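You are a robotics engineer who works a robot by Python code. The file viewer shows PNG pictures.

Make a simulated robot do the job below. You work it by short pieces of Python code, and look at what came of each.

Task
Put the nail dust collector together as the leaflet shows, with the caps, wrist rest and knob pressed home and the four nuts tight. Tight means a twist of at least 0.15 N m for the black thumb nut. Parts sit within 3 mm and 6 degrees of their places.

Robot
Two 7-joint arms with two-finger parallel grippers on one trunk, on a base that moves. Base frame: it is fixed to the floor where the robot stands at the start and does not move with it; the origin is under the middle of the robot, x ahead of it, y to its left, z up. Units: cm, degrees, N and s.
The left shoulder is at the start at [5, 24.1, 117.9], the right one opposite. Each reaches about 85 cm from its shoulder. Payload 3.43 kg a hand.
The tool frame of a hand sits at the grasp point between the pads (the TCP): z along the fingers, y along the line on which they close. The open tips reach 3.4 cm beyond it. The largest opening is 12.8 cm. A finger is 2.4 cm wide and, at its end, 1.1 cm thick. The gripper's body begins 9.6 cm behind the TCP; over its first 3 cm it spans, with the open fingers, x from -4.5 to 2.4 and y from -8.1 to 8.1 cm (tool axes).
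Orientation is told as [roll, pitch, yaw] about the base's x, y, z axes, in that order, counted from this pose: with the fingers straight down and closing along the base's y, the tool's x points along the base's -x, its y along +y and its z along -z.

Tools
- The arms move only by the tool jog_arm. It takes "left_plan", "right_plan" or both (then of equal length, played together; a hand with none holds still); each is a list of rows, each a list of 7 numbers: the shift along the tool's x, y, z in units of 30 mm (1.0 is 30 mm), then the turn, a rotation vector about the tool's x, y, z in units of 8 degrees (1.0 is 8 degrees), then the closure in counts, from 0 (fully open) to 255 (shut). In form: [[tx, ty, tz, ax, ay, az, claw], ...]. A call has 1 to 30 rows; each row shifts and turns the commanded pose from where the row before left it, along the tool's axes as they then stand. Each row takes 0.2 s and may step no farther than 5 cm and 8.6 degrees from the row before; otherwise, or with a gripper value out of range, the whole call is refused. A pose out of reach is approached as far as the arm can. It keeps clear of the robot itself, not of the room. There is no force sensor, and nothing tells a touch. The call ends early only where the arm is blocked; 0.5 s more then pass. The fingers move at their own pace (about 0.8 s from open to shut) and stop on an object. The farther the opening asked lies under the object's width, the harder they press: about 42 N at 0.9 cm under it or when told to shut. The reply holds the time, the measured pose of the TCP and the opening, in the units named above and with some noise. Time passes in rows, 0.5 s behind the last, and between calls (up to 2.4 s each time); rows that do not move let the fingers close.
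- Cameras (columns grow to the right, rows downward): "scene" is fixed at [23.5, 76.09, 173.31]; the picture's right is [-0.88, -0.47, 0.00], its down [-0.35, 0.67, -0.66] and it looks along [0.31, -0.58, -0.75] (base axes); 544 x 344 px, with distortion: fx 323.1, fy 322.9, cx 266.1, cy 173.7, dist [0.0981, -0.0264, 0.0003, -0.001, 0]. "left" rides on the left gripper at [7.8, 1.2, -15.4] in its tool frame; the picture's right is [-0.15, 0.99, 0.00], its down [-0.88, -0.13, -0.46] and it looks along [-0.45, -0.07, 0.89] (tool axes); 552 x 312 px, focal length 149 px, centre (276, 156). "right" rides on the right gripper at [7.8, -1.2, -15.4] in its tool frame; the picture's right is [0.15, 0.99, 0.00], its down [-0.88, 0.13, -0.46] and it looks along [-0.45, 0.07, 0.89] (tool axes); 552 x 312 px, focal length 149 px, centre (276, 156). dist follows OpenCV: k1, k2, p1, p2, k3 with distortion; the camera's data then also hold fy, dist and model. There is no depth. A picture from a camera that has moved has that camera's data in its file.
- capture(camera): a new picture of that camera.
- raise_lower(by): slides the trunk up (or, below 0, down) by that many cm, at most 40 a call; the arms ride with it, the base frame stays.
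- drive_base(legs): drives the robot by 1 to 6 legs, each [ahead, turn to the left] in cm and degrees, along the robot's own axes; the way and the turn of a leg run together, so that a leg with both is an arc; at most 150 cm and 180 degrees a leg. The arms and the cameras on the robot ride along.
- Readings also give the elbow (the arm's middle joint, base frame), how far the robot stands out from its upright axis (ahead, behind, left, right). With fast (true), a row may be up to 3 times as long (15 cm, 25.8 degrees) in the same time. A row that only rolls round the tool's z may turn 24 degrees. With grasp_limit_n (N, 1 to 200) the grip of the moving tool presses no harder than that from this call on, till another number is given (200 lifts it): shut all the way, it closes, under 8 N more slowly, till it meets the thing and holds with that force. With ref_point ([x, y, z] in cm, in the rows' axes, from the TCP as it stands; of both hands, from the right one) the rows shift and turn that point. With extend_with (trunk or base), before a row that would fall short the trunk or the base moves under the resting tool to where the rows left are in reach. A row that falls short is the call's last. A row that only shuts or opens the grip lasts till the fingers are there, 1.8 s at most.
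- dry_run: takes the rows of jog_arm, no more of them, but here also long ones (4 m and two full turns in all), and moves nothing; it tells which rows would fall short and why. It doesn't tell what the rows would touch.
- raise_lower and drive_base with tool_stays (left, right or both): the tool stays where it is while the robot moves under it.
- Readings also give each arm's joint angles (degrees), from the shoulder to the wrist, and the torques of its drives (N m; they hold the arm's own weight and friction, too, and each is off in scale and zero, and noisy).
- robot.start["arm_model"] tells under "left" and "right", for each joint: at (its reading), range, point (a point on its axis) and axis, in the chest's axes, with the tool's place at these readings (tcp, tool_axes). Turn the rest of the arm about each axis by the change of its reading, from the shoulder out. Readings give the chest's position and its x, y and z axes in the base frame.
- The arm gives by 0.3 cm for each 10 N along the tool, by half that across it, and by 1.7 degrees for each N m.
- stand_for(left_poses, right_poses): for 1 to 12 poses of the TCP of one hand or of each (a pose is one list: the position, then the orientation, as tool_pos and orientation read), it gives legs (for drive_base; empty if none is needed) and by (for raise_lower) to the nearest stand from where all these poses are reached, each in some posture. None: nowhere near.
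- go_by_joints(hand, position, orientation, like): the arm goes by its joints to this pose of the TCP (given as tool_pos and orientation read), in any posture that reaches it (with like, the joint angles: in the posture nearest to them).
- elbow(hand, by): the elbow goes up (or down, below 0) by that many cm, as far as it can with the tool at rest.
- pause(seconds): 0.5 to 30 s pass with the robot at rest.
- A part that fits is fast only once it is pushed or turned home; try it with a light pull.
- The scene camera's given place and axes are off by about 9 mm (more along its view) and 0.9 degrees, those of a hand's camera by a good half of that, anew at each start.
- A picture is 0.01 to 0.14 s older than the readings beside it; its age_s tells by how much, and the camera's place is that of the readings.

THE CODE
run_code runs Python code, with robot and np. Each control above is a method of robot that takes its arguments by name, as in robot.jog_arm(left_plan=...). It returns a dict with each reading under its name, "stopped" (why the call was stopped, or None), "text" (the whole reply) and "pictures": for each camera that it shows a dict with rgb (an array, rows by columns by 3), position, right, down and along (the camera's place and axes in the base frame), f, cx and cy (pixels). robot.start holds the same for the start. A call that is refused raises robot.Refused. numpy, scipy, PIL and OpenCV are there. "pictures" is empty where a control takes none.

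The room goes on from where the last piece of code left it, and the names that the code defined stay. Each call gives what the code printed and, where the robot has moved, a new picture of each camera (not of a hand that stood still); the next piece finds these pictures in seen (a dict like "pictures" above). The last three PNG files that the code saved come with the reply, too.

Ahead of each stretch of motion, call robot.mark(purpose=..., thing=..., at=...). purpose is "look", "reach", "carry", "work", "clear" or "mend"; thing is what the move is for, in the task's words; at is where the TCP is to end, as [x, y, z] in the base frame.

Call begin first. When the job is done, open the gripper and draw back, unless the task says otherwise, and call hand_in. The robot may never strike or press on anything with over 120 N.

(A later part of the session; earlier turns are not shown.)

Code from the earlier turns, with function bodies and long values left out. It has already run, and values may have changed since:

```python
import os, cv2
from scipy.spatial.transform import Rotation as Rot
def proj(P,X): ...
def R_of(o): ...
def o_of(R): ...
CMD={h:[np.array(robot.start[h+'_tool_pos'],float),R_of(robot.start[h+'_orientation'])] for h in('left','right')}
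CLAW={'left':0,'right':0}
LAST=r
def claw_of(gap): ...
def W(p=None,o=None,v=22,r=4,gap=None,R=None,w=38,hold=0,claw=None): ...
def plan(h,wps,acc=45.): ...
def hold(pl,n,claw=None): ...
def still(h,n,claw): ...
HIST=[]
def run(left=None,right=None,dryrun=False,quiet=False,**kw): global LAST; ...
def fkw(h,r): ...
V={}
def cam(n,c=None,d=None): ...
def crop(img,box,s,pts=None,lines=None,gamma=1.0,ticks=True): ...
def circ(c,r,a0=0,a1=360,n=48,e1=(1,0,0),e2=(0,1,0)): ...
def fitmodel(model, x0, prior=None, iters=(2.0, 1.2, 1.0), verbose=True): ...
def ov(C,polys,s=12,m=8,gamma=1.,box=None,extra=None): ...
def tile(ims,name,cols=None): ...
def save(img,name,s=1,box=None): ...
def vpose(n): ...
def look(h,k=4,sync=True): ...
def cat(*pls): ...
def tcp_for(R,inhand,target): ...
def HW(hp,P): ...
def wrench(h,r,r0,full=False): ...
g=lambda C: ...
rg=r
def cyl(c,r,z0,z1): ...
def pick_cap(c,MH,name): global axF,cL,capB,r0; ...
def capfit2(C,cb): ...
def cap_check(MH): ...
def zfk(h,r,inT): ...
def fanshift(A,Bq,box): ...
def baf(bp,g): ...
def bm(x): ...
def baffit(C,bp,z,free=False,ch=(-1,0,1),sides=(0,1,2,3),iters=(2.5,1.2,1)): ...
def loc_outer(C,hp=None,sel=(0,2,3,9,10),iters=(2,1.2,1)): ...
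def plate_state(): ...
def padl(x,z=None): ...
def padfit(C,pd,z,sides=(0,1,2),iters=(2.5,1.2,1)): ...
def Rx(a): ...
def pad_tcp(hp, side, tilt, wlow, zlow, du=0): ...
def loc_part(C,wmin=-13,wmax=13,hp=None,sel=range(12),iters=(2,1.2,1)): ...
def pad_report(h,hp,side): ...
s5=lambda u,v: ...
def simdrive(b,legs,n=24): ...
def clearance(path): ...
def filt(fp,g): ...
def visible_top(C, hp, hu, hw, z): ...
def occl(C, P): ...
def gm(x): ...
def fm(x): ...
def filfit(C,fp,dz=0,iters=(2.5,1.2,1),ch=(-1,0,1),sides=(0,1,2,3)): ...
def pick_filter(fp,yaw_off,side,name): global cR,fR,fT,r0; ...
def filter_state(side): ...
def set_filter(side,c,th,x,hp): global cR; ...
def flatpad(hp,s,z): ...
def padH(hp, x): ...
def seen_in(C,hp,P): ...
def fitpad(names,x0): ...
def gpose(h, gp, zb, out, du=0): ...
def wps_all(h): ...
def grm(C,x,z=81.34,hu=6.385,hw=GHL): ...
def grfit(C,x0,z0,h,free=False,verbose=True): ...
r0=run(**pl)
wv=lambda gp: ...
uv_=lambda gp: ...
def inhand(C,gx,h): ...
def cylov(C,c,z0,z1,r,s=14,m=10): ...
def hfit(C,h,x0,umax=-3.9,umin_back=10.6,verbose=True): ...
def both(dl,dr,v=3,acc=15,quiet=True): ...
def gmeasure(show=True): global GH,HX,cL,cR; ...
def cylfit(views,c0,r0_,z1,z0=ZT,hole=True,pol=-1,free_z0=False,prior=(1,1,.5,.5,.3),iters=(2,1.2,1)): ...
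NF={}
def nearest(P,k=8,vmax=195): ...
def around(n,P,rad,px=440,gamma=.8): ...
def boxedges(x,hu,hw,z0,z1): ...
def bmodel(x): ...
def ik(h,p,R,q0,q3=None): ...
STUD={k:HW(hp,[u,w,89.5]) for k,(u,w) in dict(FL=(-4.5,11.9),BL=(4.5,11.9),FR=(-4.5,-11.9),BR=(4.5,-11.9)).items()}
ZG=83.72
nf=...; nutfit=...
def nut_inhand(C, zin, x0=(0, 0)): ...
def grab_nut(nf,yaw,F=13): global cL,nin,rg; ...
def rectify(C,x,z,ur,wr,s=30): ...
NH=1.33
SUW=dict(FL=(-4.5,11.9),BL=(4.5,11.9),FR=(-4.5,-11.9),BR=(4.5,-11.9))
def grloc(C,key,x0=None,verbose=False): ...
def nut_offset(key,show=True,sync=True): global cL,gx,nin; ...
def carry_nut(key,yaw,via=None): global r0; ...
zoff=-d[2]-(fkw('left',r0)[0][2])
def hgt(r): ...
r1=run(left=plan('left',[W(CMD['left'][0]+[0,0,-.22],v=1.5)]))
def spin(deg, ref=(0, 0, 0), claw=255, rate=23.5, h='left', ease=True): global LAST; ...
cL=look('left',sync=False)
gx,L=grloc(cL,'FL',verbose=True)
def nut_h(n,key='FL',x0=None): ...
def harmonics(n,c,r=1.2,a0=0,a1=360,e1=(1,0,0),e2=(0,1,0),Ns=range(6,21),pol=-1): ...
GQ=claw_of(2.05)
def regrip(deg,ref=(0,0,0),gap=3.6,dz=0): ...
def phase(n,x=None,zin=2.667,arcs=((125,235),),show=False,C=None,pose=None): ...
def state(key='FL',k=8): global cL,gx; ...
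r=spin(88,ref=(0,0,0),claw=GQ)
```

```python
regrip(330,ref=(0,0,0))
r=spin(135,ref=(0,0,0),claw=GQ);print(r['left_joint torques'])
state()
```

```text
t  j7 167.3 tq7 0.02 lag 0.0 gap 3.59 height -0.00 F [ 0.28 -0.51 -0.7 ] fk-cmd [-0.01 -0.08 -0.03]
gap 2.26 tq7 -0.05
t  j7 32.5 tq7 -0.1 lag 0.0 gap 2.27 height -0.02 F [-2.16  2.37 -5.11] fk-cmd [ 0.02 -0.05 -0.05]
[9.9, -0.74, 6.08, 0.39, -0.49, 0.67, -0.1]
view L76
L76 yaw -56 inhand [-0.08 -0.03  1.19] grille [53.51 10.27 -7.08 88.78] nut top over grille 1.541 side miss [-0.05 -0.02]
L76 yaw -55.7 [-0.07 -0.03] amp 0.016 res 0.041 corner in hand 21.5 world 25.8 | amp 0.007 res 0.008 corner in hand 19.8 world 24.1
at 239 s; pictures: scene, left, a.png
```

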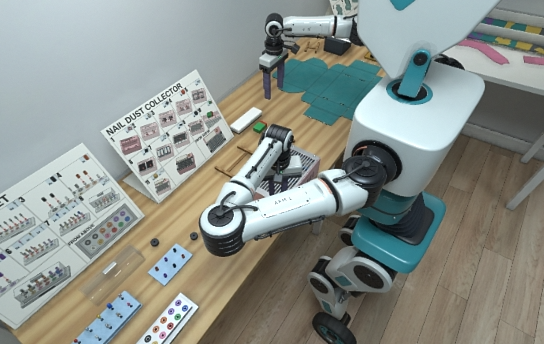

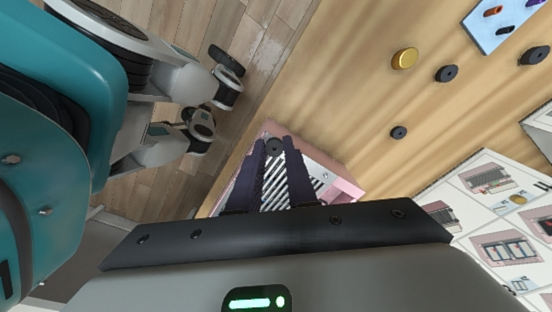

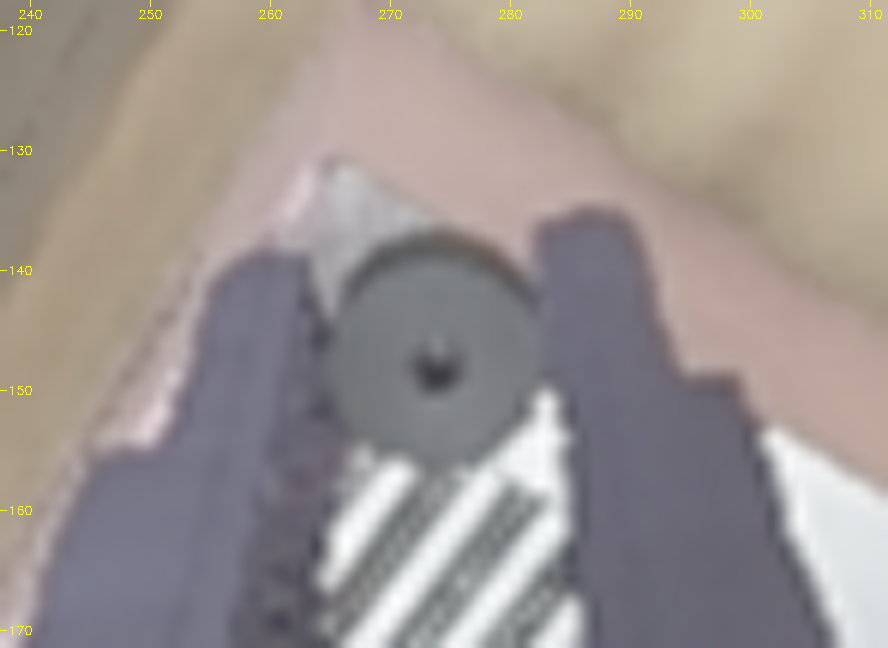

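```python
r=spin(105,ref=(0,0,0),claw=GQ);print(r['left_joint torques'])
state()
```

```text
t  j7 -72.5 tq7 -0.01 lag 0.1 gap 2.26 height -0.08 F [ 1.24 -0.65 -8.7 ] fk-cmd [-0.05 -0.   -0.1 ]
[9.49, -0.73, 6.02, 1.33, 0.28, -0.11, -0.01]
view L77
L77 yaw -161 inhand [-0.07 -0.04  1.17] grille [53.6  10.36 -6.04 88.75] nut top over grille 1.407 side miss [ 0.   -0.02]
L77 yaw -160.6 [-0.04 -0.03] amp 0.016 res 0.022 corner in hand 24.5 world 14.0 | amp 0.020 res 0.042 corner in hand 16.3 world 5.7
at 241 s; pictures: scene, left, a.png
```

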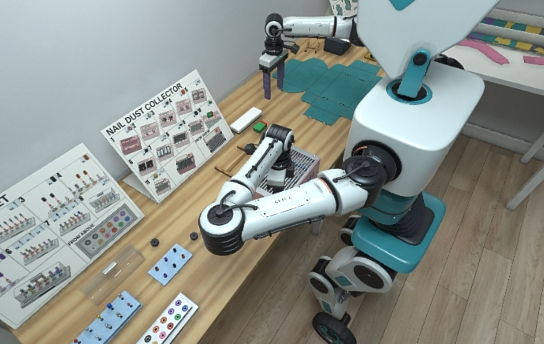

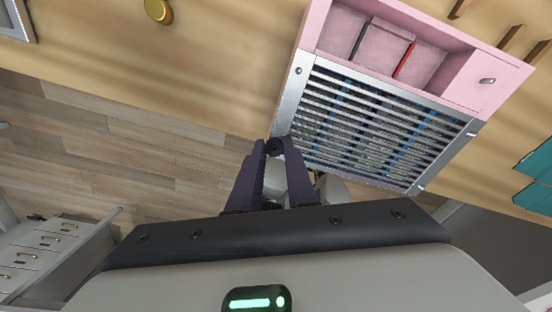

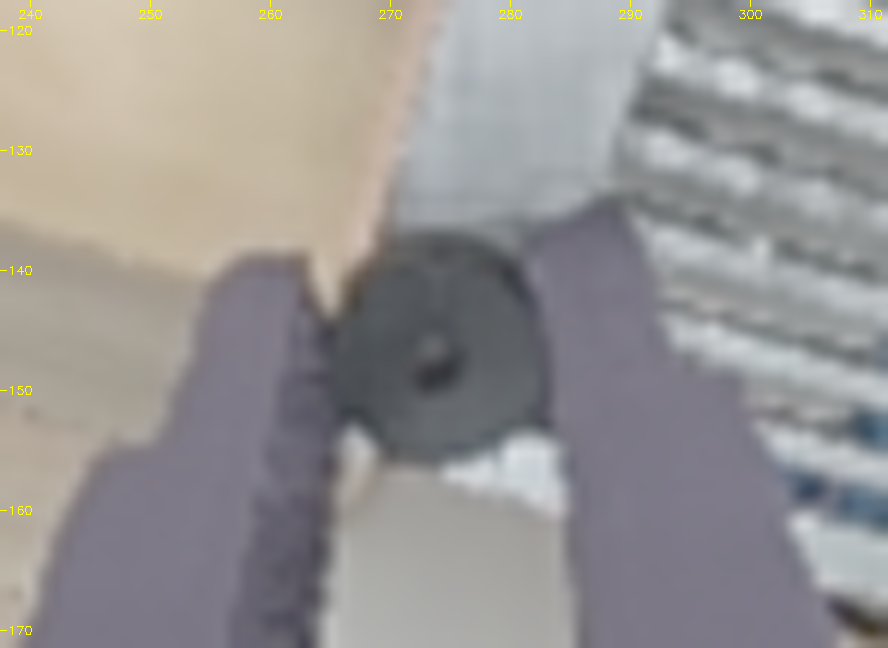

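```python
r=spin(90,ref=(0,0,0),claw=GQ);print(r['left_joint torques'])
state()
```

```text
t  j7 -162.6 tq7 -0.04 lag -0.2 gap 2.26 height 0.07 F [ 0.03  0.36 -5.91] fk-cmd [-0.09 -0.08  0.04]
[9.26, -0.38, 5.7, 1.11, -0.01, 0.17, -0.04]
view L78
L78 yaw 109 inhand [-0.07 -0.03  1.21] grille [53.4  10.25 -7.05 88.93] nut top over grille 1.281 side miss [0.01 0.  ]
L78 yaw 109.2 [-0.09 -0.05] amp 0.007 res 0.018 corner in hand 0.4 world 19.7 | amp 0.015 res 0.015 corner in hand 13.4 world 2.7
at 243 s; pictures: scene, left, a.png
```

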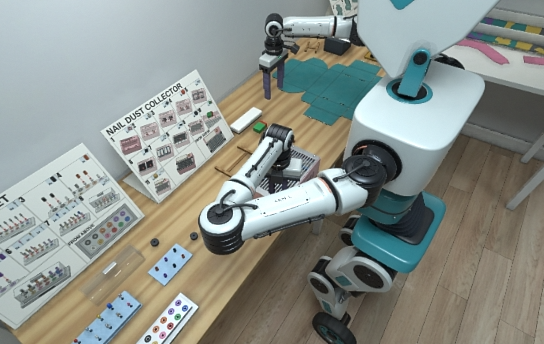

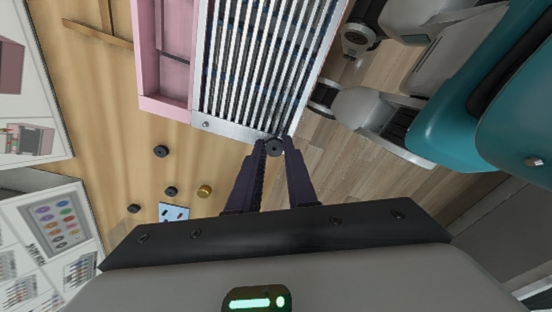

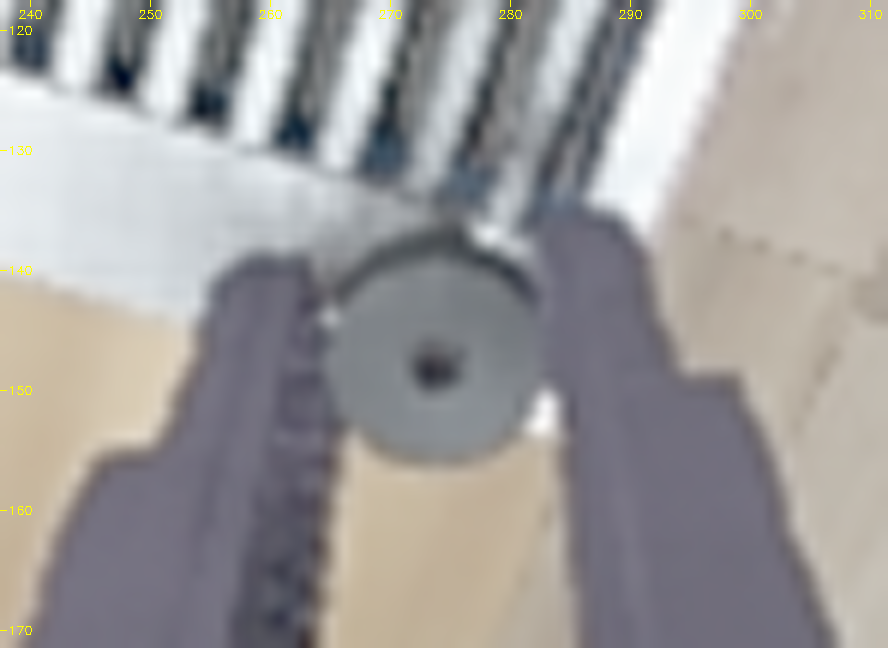

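```python
regrip(330,ref=(0,0,0))
r=spin(135,ref=(0,0,0),claw=GQ);print(r['left_joint torques'])
state()
```

```text
t  j7 167.9 tq7 -0.01 lag 0.1 gap 3.58 height 0.02 F [-0.26  0.09  0.48] fk-cmd [-0.19 -0.08 -0.  ]
gap 2.39 tq7 -0.02
t  j7 32.1 tq7 -0.03 lag -0.3 gap 2.27 height 0.12 F [-0.13 -1.04  2.23] fk-cmd [-0.23 -0.04  0.1 ]
[7.01, 0.08, 4.12, 0.29, 0.03, -0.16, -0.03]
view L79
L79 yaw -56 inhand [ 0.1  -0.03  1.18] grille [53.27 10.28 -7.47 88.75] nut top over grille 1.472 side miss [-0.05 -0.02]
L79 yaw -55.9 [ 0.12 -0.03] amp 0.030 res 0.046 corner in hand 10.1 world 14.1 | amp 0.006 res 0.014 corner in hand 7.8 world 11.9
at 250 s; pictures: scene, left, a.png
```

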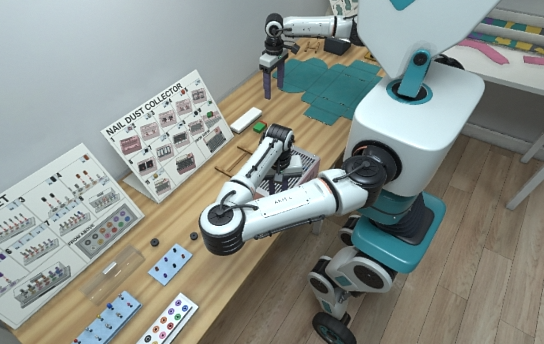

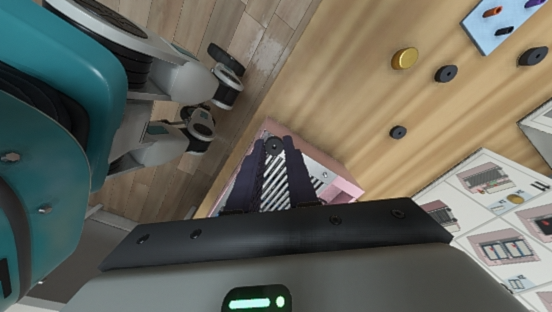

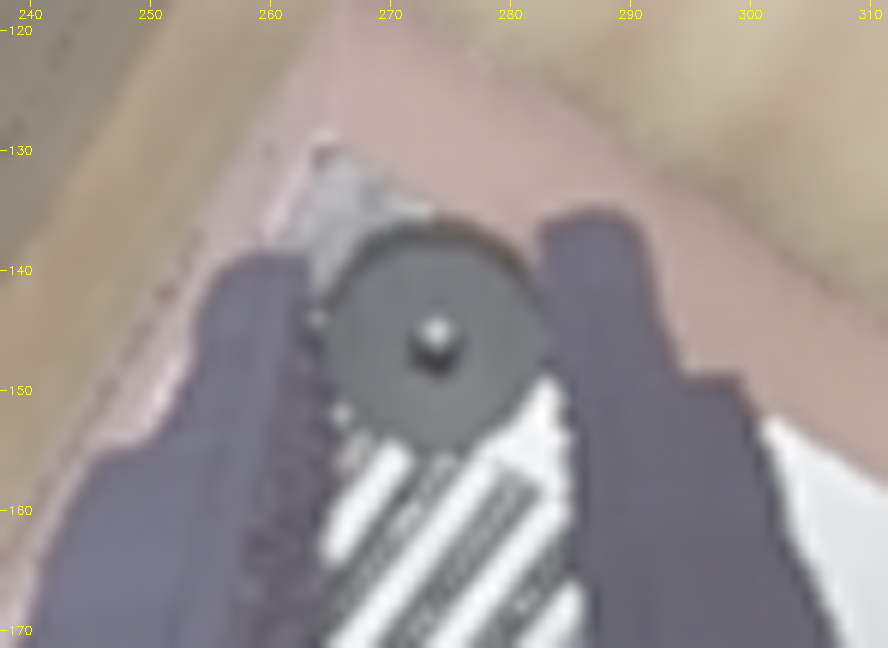

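```python
GF=claw_of(1.5)
ra=run(left=still('left',1,GF),quiet=True);print('gap',ra['left_finger_gap'],ra['left_joint torques'],ra['left_joint angles'][6])
r=spin(4,claw=GF,rate=2);print(r['left_joint torques'])
state()
```

```text
gap 2.25 [7.35, 0.26, 4.57, 0.78, 0.01, -0.01, 0.03] 32.1
t  j7 28.7 tq7 -0.13 lag 0.4 gap 2.25 height 0.16 F [-0.51 -0.32  3.18] fk-cmd [-0.15 -0.07  0.13]
[6.69, 0.53, 4.3, 0.48, -0.09, 0.03, -0.13]
view L80
L80 yaw -59 inhand [ 0.1  -0.03  1.18] grille [53.4  10.3  -6.86 88.84] nut top over grille 1.421 side miss [-0.04 -0.01]
L80 yaw -59.3 [ 0.11 -0.03] amp 0.024 res 0.065 corner in hand 13.6 world 14.3 | amp 0.007 res 0.006 corner in hand 8.5 world 9.2
at 251 s; pictures: scene, left, a.png
```

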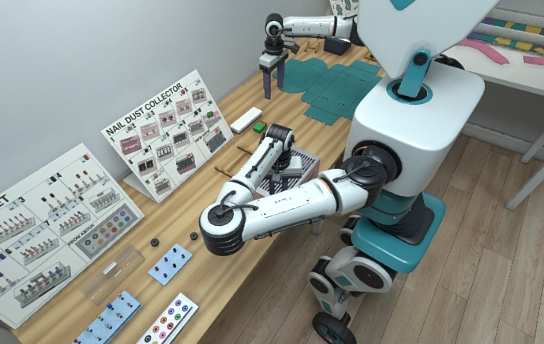

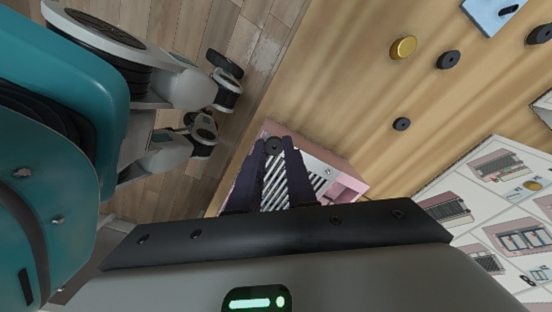

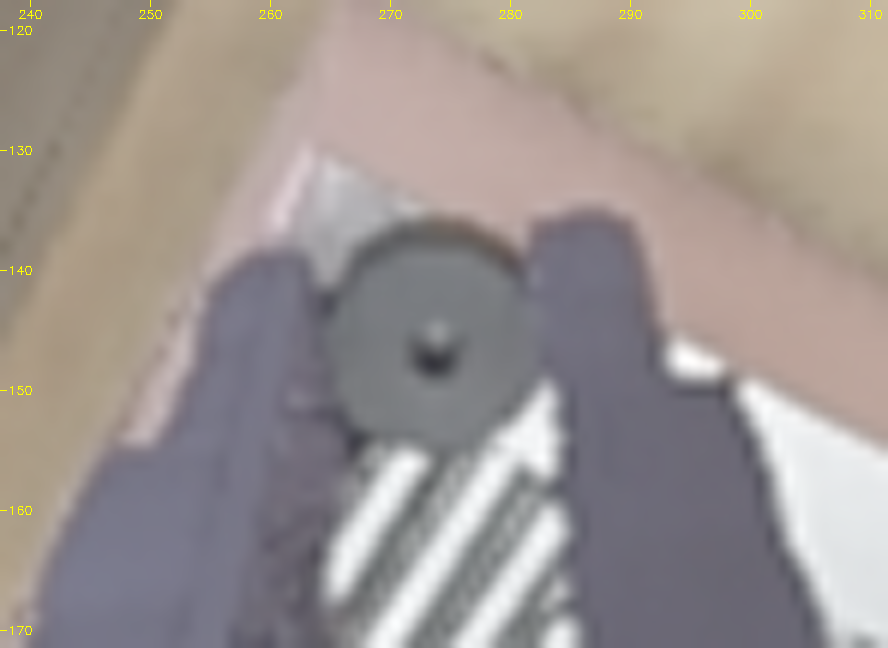

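```python
r=spin(15,claw=GF,rate=4);print(r['left_joint torques'])
state()
```

```text
t  j7 13.6 tq7 -0.22 lag 0.4 gap 2.25 height 0.15 F [-1.01 -4.26 -1.  ] fk-cmd [-0.22 -0.06  0.12]
[7.65, 0.94, 4.75, 0.11, -0.24, -0.92, -0.22]
view L81
L81 yaw -74 inhand [ 0.1  -0.03  1.17] grille [53.41 10.33 -6.56 88.91] nut top over grille 1.362 side miss [0.01 0.  ]
L81 yaw -74.3 [ 0.11 -0.04] amp 0.007 res 0.097 corner in hand 22.2 world 7.9 | amp 0.028 res 0.016 corner in hand 10.1 world 25.8
at 253 s; pictures: scene, left, a.png
```

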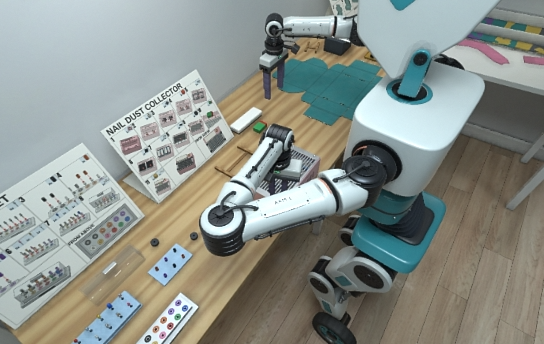

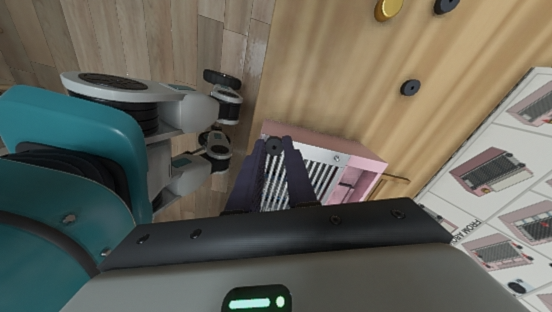

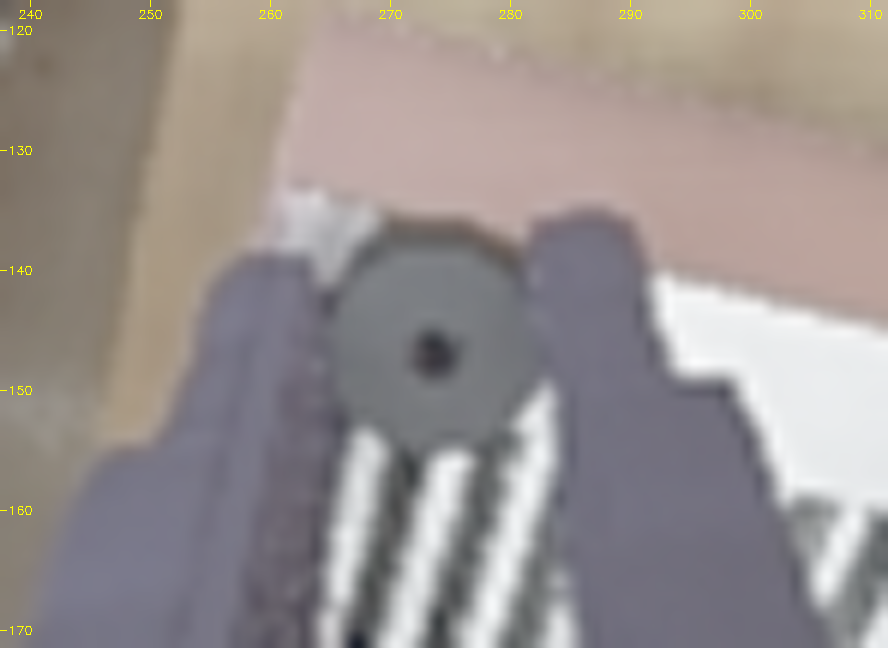

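```python
r=spin(12,claw=GF,rate=4);print(r['left_joint torques'])
state()
```

```text
t  j7 1.5 tq7 -0.34 lag 0.3 gap 2.25 height 0.13 F [-1.63 -4.01  0.09] fk-cmd [-0.23 -0.04  0.11]
[7.74, 0.49, 4.49, -0.21, -0.37, -0.87, -0.34]
view L82
L82 yaw -86 inhand [ 0.09 -0.05  1.18] grille [53.45 10.37 -6.46 88.97] nut top over grille 1.371 side miss [ 0. -0.]
L82 yaw -86.3 [ 0.1  -0.06] amp 0.014 res 0.090 corner in hand 10.8 world 14.5 | amp 0.019 res 0.007 corner in hand 8.4 world 12.1
at 253 s; pictures: scene, left, a.png
```

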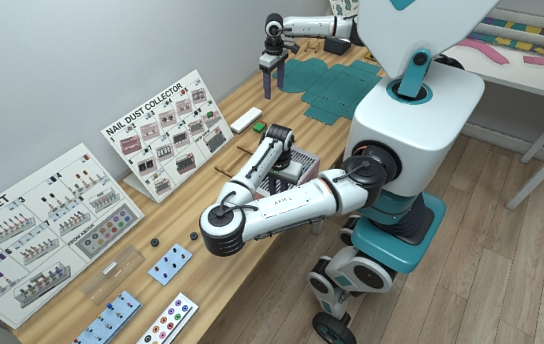

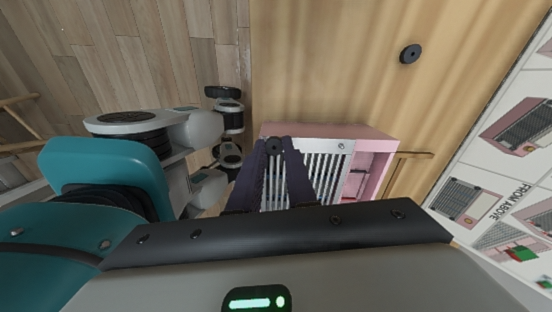

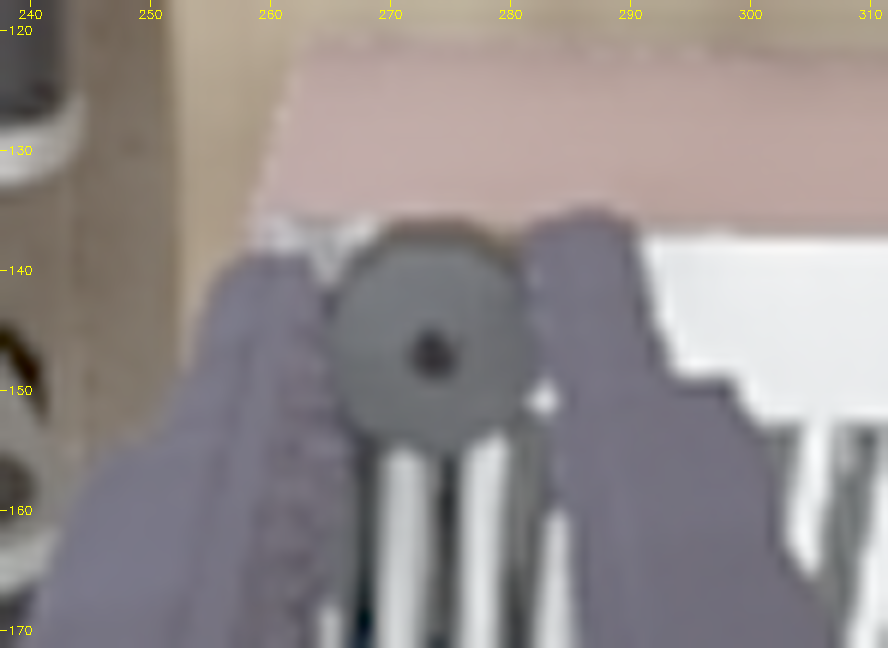

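```python
def yaw_now(h='left'): return o_of(CMD[h][1])[2]
def to_nut(k,yaw,thing):
    global cL,nf
    look('left')  # resync only
    r=run(left=still('left',1,claw_of(4.4)),quiet=True) if False else None
def leave_and_reach(target,yaw,thing,prev,gap=4.4,mid=None):
    p=CMD['left'][0].copy();y0=yaw_now();j7=LAST['left_joint angles'][6]
    tot=(yaw-y0)%360
    if j7+tot<30: tot+=360
    robot.mark(purpose='clear',thing=prev,at=(p+[0,0,3]).tolist())
    run(left=still('left',1,claw_of(gap)),quiet=True)
    robot.mark(purpose='reach',thing=thing,at=[float(v) for v in target])
    t=np.array(target,float);hi=t+[0,0,0];hi[2]=94.5
    dirn=(t-p)*[1,1,0];L=np.linalg.norm(dirn);dirn/=L
    a=p+[0,0,3.6];b=(a+hi)/2+[0,0,1.2];c_=hi-dirn*2
    wps=[W(a,o=[0,0,y0+tot*.14],v=12,r=2,w=105),W(b,o=[0,0,y0+tot*.5],v=20,r=4,w=105),W(c_,o=[0,0,y0+tot*.86],v=20,r=4,w=105),W(t+[0,0,1.9],o=[0,0,y0+tot],v=11,w=105)]
    pl=hold(plan('left',wps),1);d=run(left=pl,dryrun=True)
    print('unwind',tot)
    if 'every row' in d['text']: return run(left=pl,fast=True)
CMD['left']=list(vpose('L82'))
r=leave_and_reach([NF[1][0],NF[1][1],ZG],71.5,'second black nut','first black nut')
cL=look('left');nf=nutfit(cL,NF[1],81.18)
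save(ov(cL,cyl(nf,1.2,80.25,nf[2])+[circ(nf,.29)],s=12,m=25,gamma=.6),'a.png')
```

```text
14 rows; every row is in reach
unwind 157.84444510535957
left t 257.4 cmd [71.44 32.16 85.62] [ 0.   0.  71.5] | meas-cmd [0.19 0.05 0.19] [0.0, -0.5, 70.8] | fk-cmd [ 0.12 -0.01  0.17] [ 0.  -0.4 70.9] gap 4.43
   q [85.2, 58.8, -98.3, 93.1, 86.4, -78.0, 115.0] tq [11.78, 0.36, 6.1, 0.06, 0.0, 0.03, -0.09] elbow [49.31, 51.29, 116.09] chest [18.77, 5.52, 117.63]
view L83
fit [71.465, 32.169, 81.179] med res 0.20 n 55
at 257 s; pictures: scene, left, a.png
```

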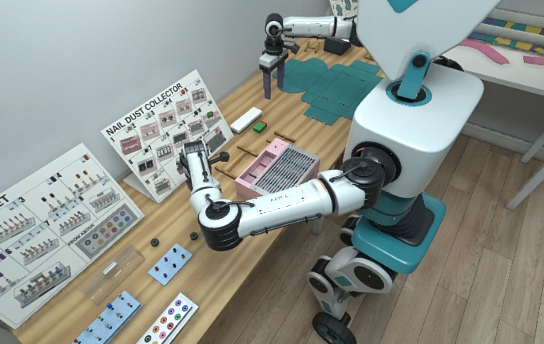

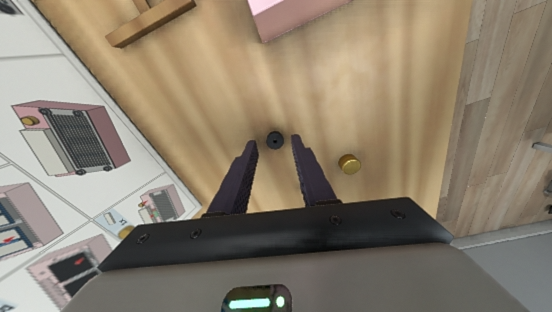

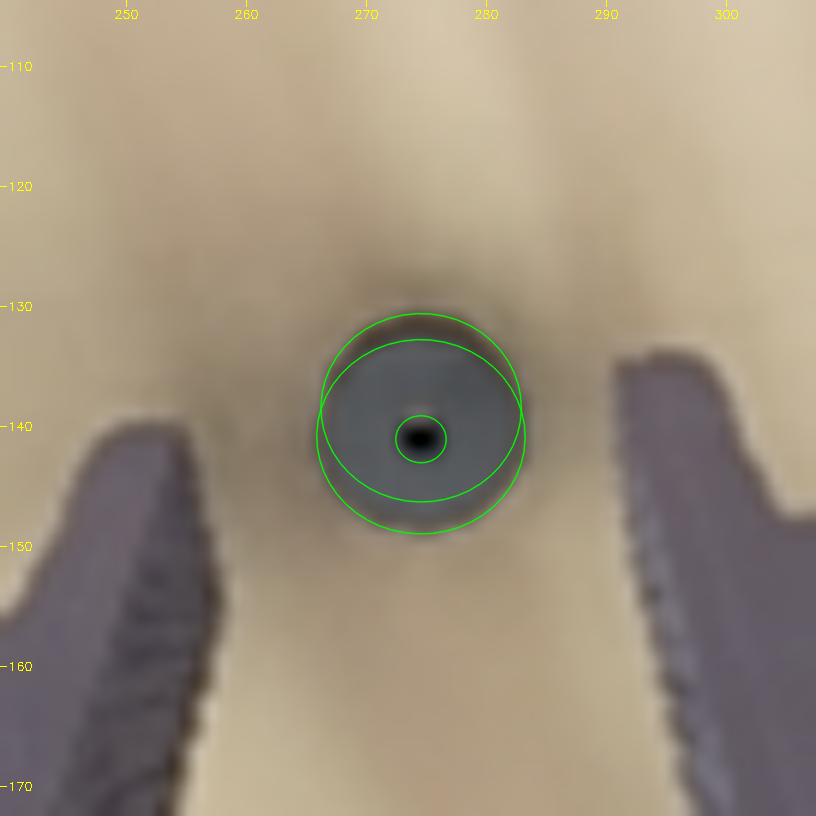

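```python
def grab_nut(nf,yaw):
    global cL,nin,rg
    rg=run(left=cat(plan('left',[W([nf[0],nf[1],ZG],o=[0,0,yaw],v=5,gap=3.4)]),([ (np.array([nf[0],nf[1],ZG]),R_of([0,0,yaw])) ]*2,[claw_of(3.4),GQ])))
    cL=look('left');p,R=vpose(cL['name']);t=R.T@(np.array([nf[0],nf[1],nf[2]])-p)
    nin,L=nut_inhand(cL,t[2],(t[0],0));print('predicted',t,'in hand',nin)
    save(ov(cL,L,s=14,m=16,gamma=.6),'b.png');return 2.15<rg['left_finger_gap']<2.5
def carry_nut(key,yaw,thing):
    global r0
    R=R_of([0,0,yaw]);pa=tcp_for(R,nin+[0,0,NH],STUD[key]+[0,0,.55]);p=CMD['left'][0]
    robot.mark(purpose='carry',thing=thing,at=(pa-[0,0,1.2]).tolist())
    dirn=(pa-p)*[1,1,0];dirn/=np.linalg.norm(dirn)
    wps=[W([p[0]+dirn[0]*2.5,p[1]+dirn[1]*2.5,96.3],v=18,r=5),W(pa-dirn*2+[0,0,2.2],R=R,r=3,v=20),W(pa,v=7)]
    pl=plan('left',wps);d=run(left=pl,dryrun=True)
    if 'every row' in d['text']: r0=run(left=pl);return True
hp=np.array([53.55,10.35,-6.45]);STUD={k:HW(hp,[u,w,89.5]) for k,(u,w) in SUW.items()}
if grab_nut(nf,71.5) and carry_nut('BR',71.5,'second black nut'): d=nut_offset('BR')
```

```text
left t 259.1 cmd [71.46 32.17 83.72] [ 0.   0.  71.5] | meas-cmd [-0.01 -0.04 -0.2 ] [0.1, 0.3, 72.0] | fk-cmd [-0.03 -0.07 -0.1 ] [ 0.1  0.3 71.9] gap 2.29
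   q [82.5, 58.3, -98.5, 91.8, 85.8, -75.3, 115.4] tq [12.19, 1.78, 6.55, 0.41, 0.06, -0.01, -0.02] elbow [48.92, 50.68, 114.87] chest [18.78, 5.52, 117.63]
view L84
fit [0.006, -0.035, 2.38] med res 0.11 n 47
predicted [-0.06 -0.01  2.38] in hand [ 0.01 -0.03  2.38]
16 rows; every row is in reach
left t 262.7 cmd [56.65 -1.96 93.76] [ 0.   0.  71.5] | meas-cmd [-0.08 -0.05 -0.02] [0.0, 0.0, 71.4] | fk-cmd [-0.18 -0.07 -0.09] [ 0.1 -0.1 71.4] gap 2.29
   q [92.7, 11.6, -93.7, 100.4, 92.1, -86.5, 169.2] tq [13.04, 0.65, 6.47, 0.02, -0.05, 0.1, 0.0] elbow [58.62, 27.77, 118.88] chest [18.77, 5.53, 117.75]
view L85
fit [53.614, 10.319, -5.997, 88.804] med res 0.20 n 89
fit [0.024, -0.012, 2.381] med res 0.20 n 38
stud [56.85 -1.99 88.8 ] nut bottom [56.51 -2.04 90.03] offset [ 0.33  0.05 -1.23] tilt [ 0.02 -0.  ]
at 263 s; pictures: scene, left, b.png, a.png
```

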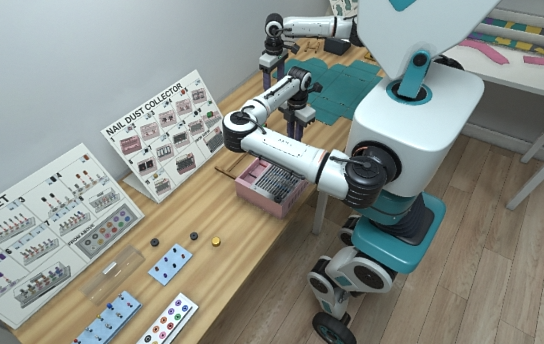

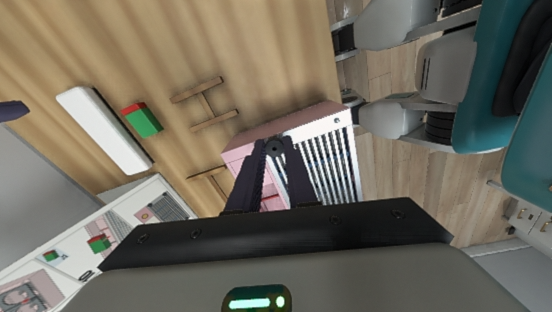

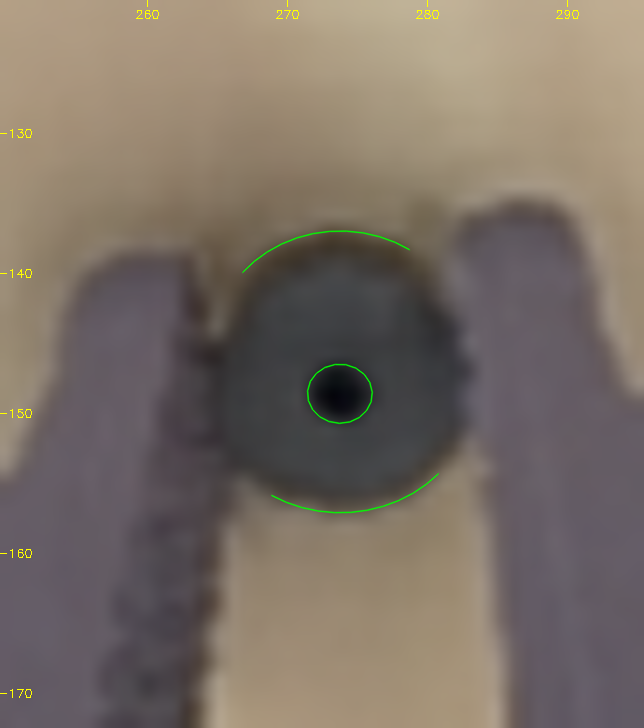

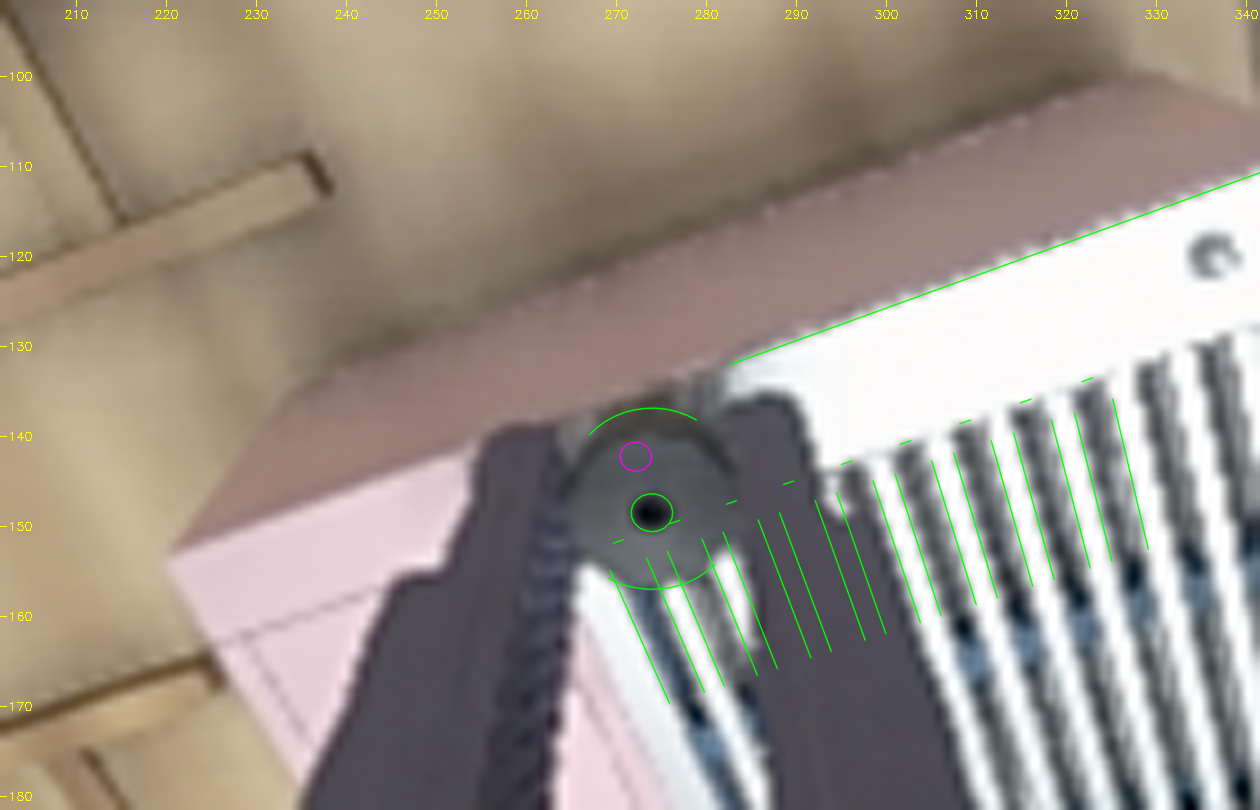

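```python
def seat_nut(key,d):
    global zoff,r0,r1
    for it in range(3):
        if np.hypot(d[0],d[1])<.11: break
        dz=min(0,d[2]+.92)
        r0=run(left=plan('left',[W(CMD['left'][0]+[d[0],d[1],dz],o=[0,0,yaw_now()],v=1.5)]),quiet=True);d=nut_offset(key)
    else: return False
    p0n=CMD['left'][0].copy();zoff=-d[2]-(fkw('left',r0)[0][2])
    r1=run(left=plan('left',[W(p0n+[d[0],d[1],d[2]+.12],v=1.8)]))
    print('F',wrench('left',r1,r0),'height',hgt(r1))
    d2=nut_offset(key,sync=False)
    return True
print(seat_nut('BR',d))
```

```text
view L86
fit [53.701, 10.367, -6.095, 88.859] med res 0.20 n 90
fit [-0.006, -0.022, 2.381] med res 0.24 n 45
stud [56.91 -1.94 88.86] nut bottom [56.93 -1.92 89.72] offset [-0.01 -0.02 -0.86] tilt [0.04 0.07]
left t 264.2 cmd [56.89 -1.94 92.69] [ 0.   0.1 71.5] | meas-cmd [-0.03 -0.05  0.28] [0.0, 0.1, 71.4] | fk-cmd [-0.03 -0.11  0.12] [-0.   0.1 71.4] gap 2.28
   q [91.7, 11.7, -94.3, 99.7, 91.0, -85.7, 168.5] tq [10.22, -0.38, 4.45, -0.25, -0.25, 0.32, 0.07] elbow [58.32, 28.22, 118.85] chest [18.72, 5.55, 117.77]
F [-0.35  1.61  8.74] height 0.32635902377145953
view L87
fit [53.659, 10.328, -6.11, 88.893] med res 0.19 n 89
fit [0.051, -0.005, 2.38] med res 0.15 n 35
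stud [56.87 -1.98 88.89] nut bottom [56.85 -2.05 89.17] offset [ 0.02  0.06 -0.28] tilt [-0.02  0.1 ]
True
at 264 s; pictures: scene, left, a.png
```

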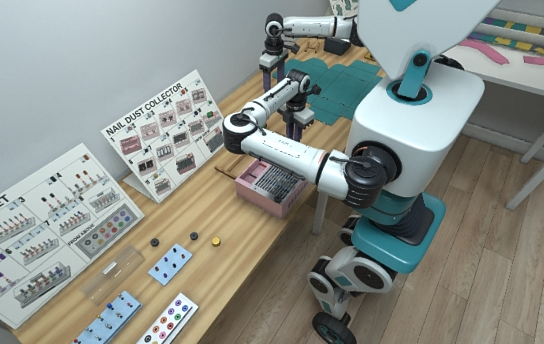

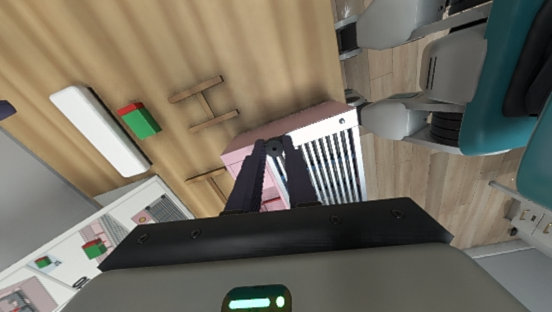

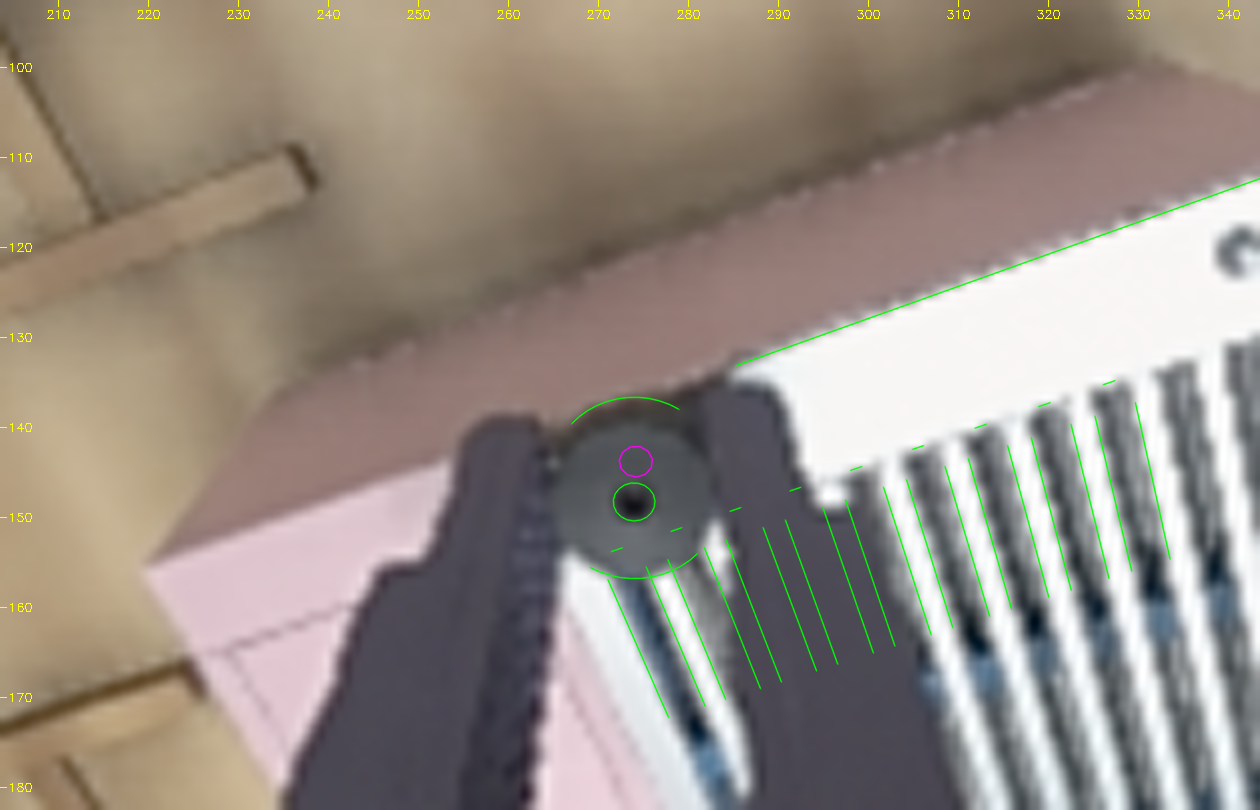

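```python
def rollrows(deg,claw,rate=23.8):
    n=int(np.ceil(abs(deg)/rate+1));w_=np.ones(n);w_[0]=w_[-1]=.5;st=w_/w_.sum()*deg
    return [[0,0,0,0,0,float(a)/8,int(round(claw))] for a in st]
def send(rows,h='left'):
    global LAST
    r=robot.jog_arm(**{h+'_plan':rows});LAST=r;deg=sum(x[5] for x in rows)*8
    CMD[h]=[CMD[h][0],CMD[h][1]@Rot.from_euler('z',deg,degrees=True).as_matrix()];CLAW[h]=rows[-1][6]
    HIST.append((({k:(CMD[k][0].copy(),CMD[k][1].copy()) for k in CMD}),r,[h]))
    pf,Rf=fkw(h,r);lag=Rot.from_matrix(Rf.T@CMD[h][1]).as_rotvec(degrees=True)[2]
    print('t',r['clock'],'turn %.0f'%deg,'j7',r[h+'_joint angles'][6],'tq7',r[h+'_joint torques'][6],'lag %.1f'%lag,'gap',r[h+'_finger_gap'],'height %.2f'%hgt(r),'F',wrench(h,r,r0),'fk-cmd',pf-CMD[h][0])
    if r['stopped']: print('STOPPED',r['stopped'],r['text']);raise RuntimeError('stopped')
    return r
G0=lambda c:[0,0,0,0,0,0,int(round(c))]
JM=169.
def run_down(total=1270):
    done=0;OP=claw_of(3.6)
    while True:
        a=min(LAST['left_joint angles'][6]+JM,total-done)
        send(rollrows(a,GQ));done+=a
        if done>=total-1: break
        b=JM-LAST['left_joint angles'][6]
        send([G0(OP)]+rollrows(-b,OP)+[G0(GQ)])
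    return done
d_=robot.dry_run(left_plan=rollrows(LAST['left_joint angles'][6]+JM,GQ));print(d_['text'])
if 'every row' in d_['text']:
    robot.mark(purpose='work',thing='second black nut',at=CMD['left'][0].tolist())
    done=run_down(1270);state('BR')
```

```text
every row is in reach
t 268.0 turn 338 j7 -169.4 tq7 0.0 lag -0.4 gap 2.28 height 0.44 F [-0.79 -0.69  3.45] fk-cmd [ 0.13 -0.02  0.23]
t 272.7 turn -338 j7 169.2 tq7 -0.07 lag -0.2 gap 2.43 height 0.26 F [ 1.18 -0.85 -0.24] fk-cmd [-0.05 -0.03  0.05]
t 276.3 turn 338 j7 -169.2 tq7 -0.05 lag -0.4 gap 2.43 height 0.16 F [-1.78  1.63 -2.25] fk-cmd [ 0.02 -0.01 -0.05]
t 281.0 turn -338 j7 169.8 tq7 -0.05 lag 0.1 gap 2.28 height 0.13 F [ 1.43 -0.31  0.23] fk-cmd [-0.12 -0.05 -0.08]
t 284.6 turn 339 j7 -169.6 tq7 -0.08 lag -0.2 gap 2.28 height 0.27 F [-2.13 -1.39 -2.93] fk-cmd [ 0.12 -0.1   0.06]
t 289.3 turn -339 j7 168.9 tq7 -0.01 lag -0.4 gap 2.4 height 0.20 F [-0.14  0.47 -0.5 ] fk-cmd [-0.03 -0.03 -0.01]
t 292.5 turn 256 j7 -86.6 tq7 0.03 lag -0.4 gap 2.4 height 0.01 F [-0.1  -0.55 -7.48] fk-cmd [ 0.02 -0.05 -0.2 ]
view L88
L88 yaw 176 inhand [-0.14 -0.02  1.16] grille [53.71 10.44 -6.04 88.9 ] nut top over grille 1.319 side miss [-0.03 -0.11]
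L88 yaw 176.3 [-0.11 -0.02] amp 0.023 res 0.045 corner in hand 21.9 world 18.3 | amp 0.022 res 0.011 corner in hand 23.7 world 20.0
at 293 s; pictures: scene, left, a.png
```

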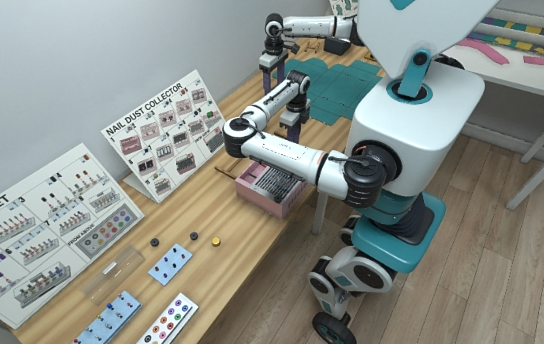

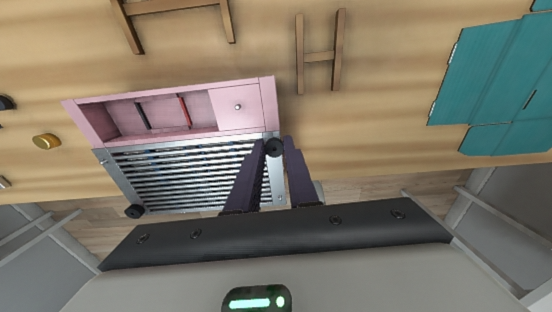

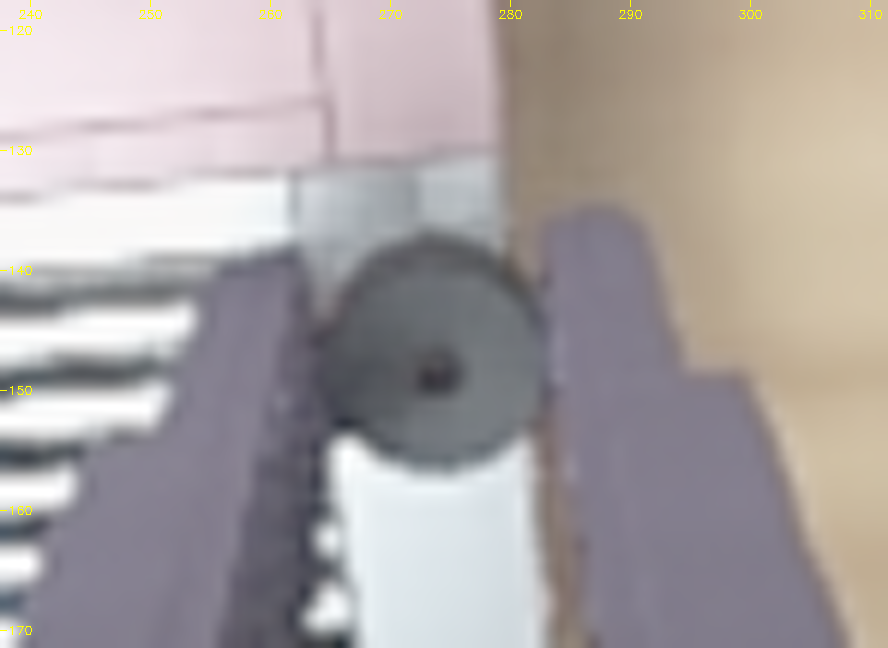

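```python
def slow(deg,claw,rate=6): 
    n=int(np.ceil(abs(deg)/rate));return [[0,0,0,0,0,float(deg/n)/8,int(round(claw))]]*n
def tighten(key,first=True,maxsteps=6):
    tq=0;tot=0
    for i in range(maxsteps):
        room=LAST['left_joint angles'][6]+171
        a=min(room,24 if tq>-.12 else (16 if tq>-.2 else 11))
        if a<5: print('out of range');return False
        r=send(([G0(GF)] if first and i==0 else [])+slow(a,GF));tot+=a;tq=r['left_joint torques'][6]
        if tq<=-.29: print('tight after',tot);return True
    return False
print(tighten('BR'));state('BR')
```

```text
t 294.2 turn 24 j7 -110.5 tq7 -0.01 lag -0.3 gap 2.39 height 0.02 F [-0.27 -0.29 -6.47] fk-cmd [ 0.03 -0.1  -0.19]
t 295.4 turn 24 j7 -134.5 tq7 -0.09 lag -0.3 gap 2.39 height 0.12 F [ 1.01  0.39 -8.44] fk-cmd [ 0.08 -0.2  -0.09]
t 296.6 turn 24 j7 -158.6 tq7 -0.07 lag -0.4 gap 2.39 height 0.07 F [ 1.21  1.09 -6.86] fk-cmd [ 0.11 -0.   -0.14]
t 297.5 turn 12 j7 -170.8 tq7 0.02 lag -0.2 gap 2.39 height 0.13 F [-0.05  0.27 -9.  ] fk-cmd [ 0.11  0.   -0.08]
out of range
False
view L89
L89 yaw 92 inhand [-0.12 -0.03  1.18] grille [53.72 10.3  -5.92 88.98] nut top over grille 1.200 side miss [-0.01  0.  ]
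L89 yaw 92.2 [-0.1  -0.03] amp 0.049 res 0.071 corner in hand 10.7 world 12.8 | amp 0.011 res 0.014 corner in hand 29.5 world 1.7
at 298 s; pictures: scene, left, a.png
```

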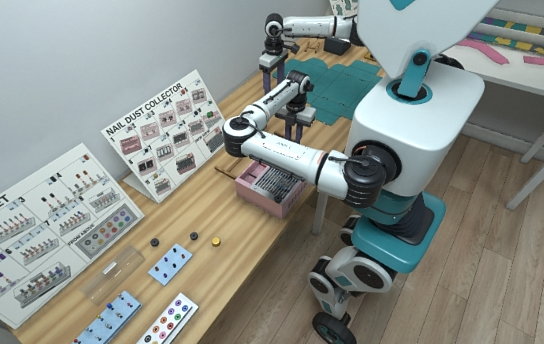

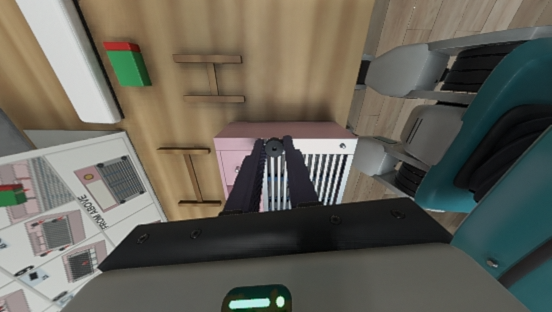

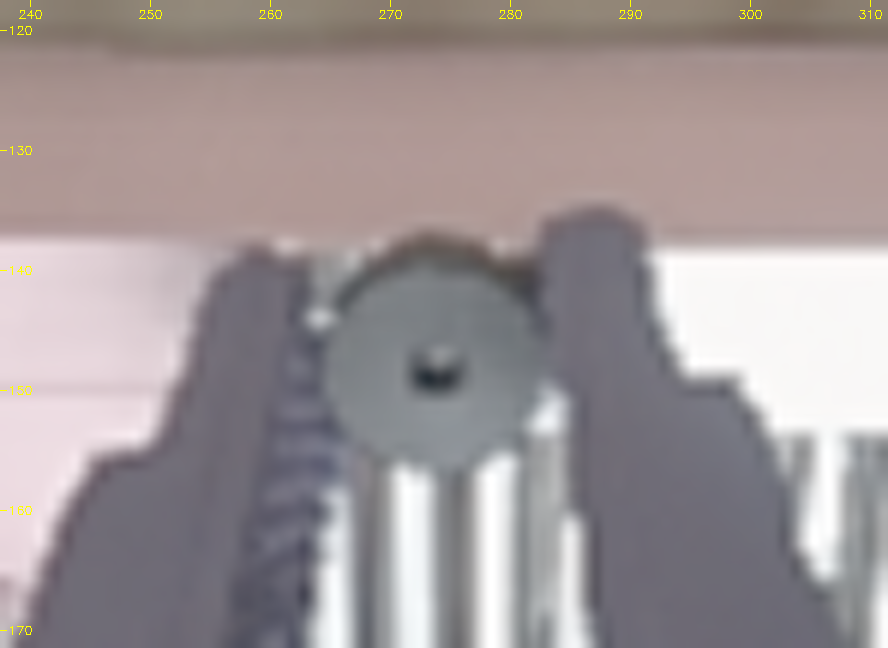

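```python
OP=claw_of(3.6)
send([G0(OP)]+rollrows(-180,OP)+[G0(GF)])
r=send(rollrows(96,GF))
def tighten(first=False,maxsteps=6):
    tq=LAST['left_joint torques'][6];tot=0
    for i in range(maxsteps):
        room=LAST['left_joint angles'][6]+171
        a=min(room,22 if tq>-.12 else (15 if tq>-.2 else 10))
        if a<5: print('out of range');return False
        r=send(([G0(GF)] if first and i==0 else [])+slow(a,GF));tot+=a;tq=r['left_joint torques'][6]
        if tq<=-.29: print('tight after',tot);return True
    return False
print(tighten());state('BR')
```

```text
t 301.8 turn -180 j7 9.2 tq7 -0.03 lag -0.3 gap 2.39 height 0.44 F [0.38 0.58 3.88] fk-cmd [ 0.04 -0.04  0.23]
t 303.5 turn 96 j7 -86.8 tq7 -0.22 lag 0.1 gap 2.39 height 0.45 F [ 4.02 -3.1  -1.19] fk-cmd [ 0.2  -0.13  0.24]
t 304.3 turn 10 j7 -96.5 tq7 -0.26 lag 0.2 gap 2.38 height 0.38 F [ 4.1  -2.59  1.34] fk-cmd [ 0.13 -0.13  0.18]
t 305.0 turn 10 j7 -106.4 tq7 -0.36 lag 0.1 gap 2.38 height 0.38 F [ 2.93 -3.9   1.19] fk-cmd [ 0.12 -0.14  0.17]
tight after 20
True
view L90
L90 yaw 156 inhand [-0.09 -0.02  1.16] grille [53.26 10.7  -6.15 87.96] nut top over grille 0.697 side miss [-0.03 -0.04]
L90 yaw 156.5 [-0.06 -0.03] amp 0.033 res 0.056 corner in hand 23.0 world 29.5 | amp 0.026 res 0.015 corner in hand 25.8 world 2.3
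at 305 s; pictures: scene, left, a.png
```

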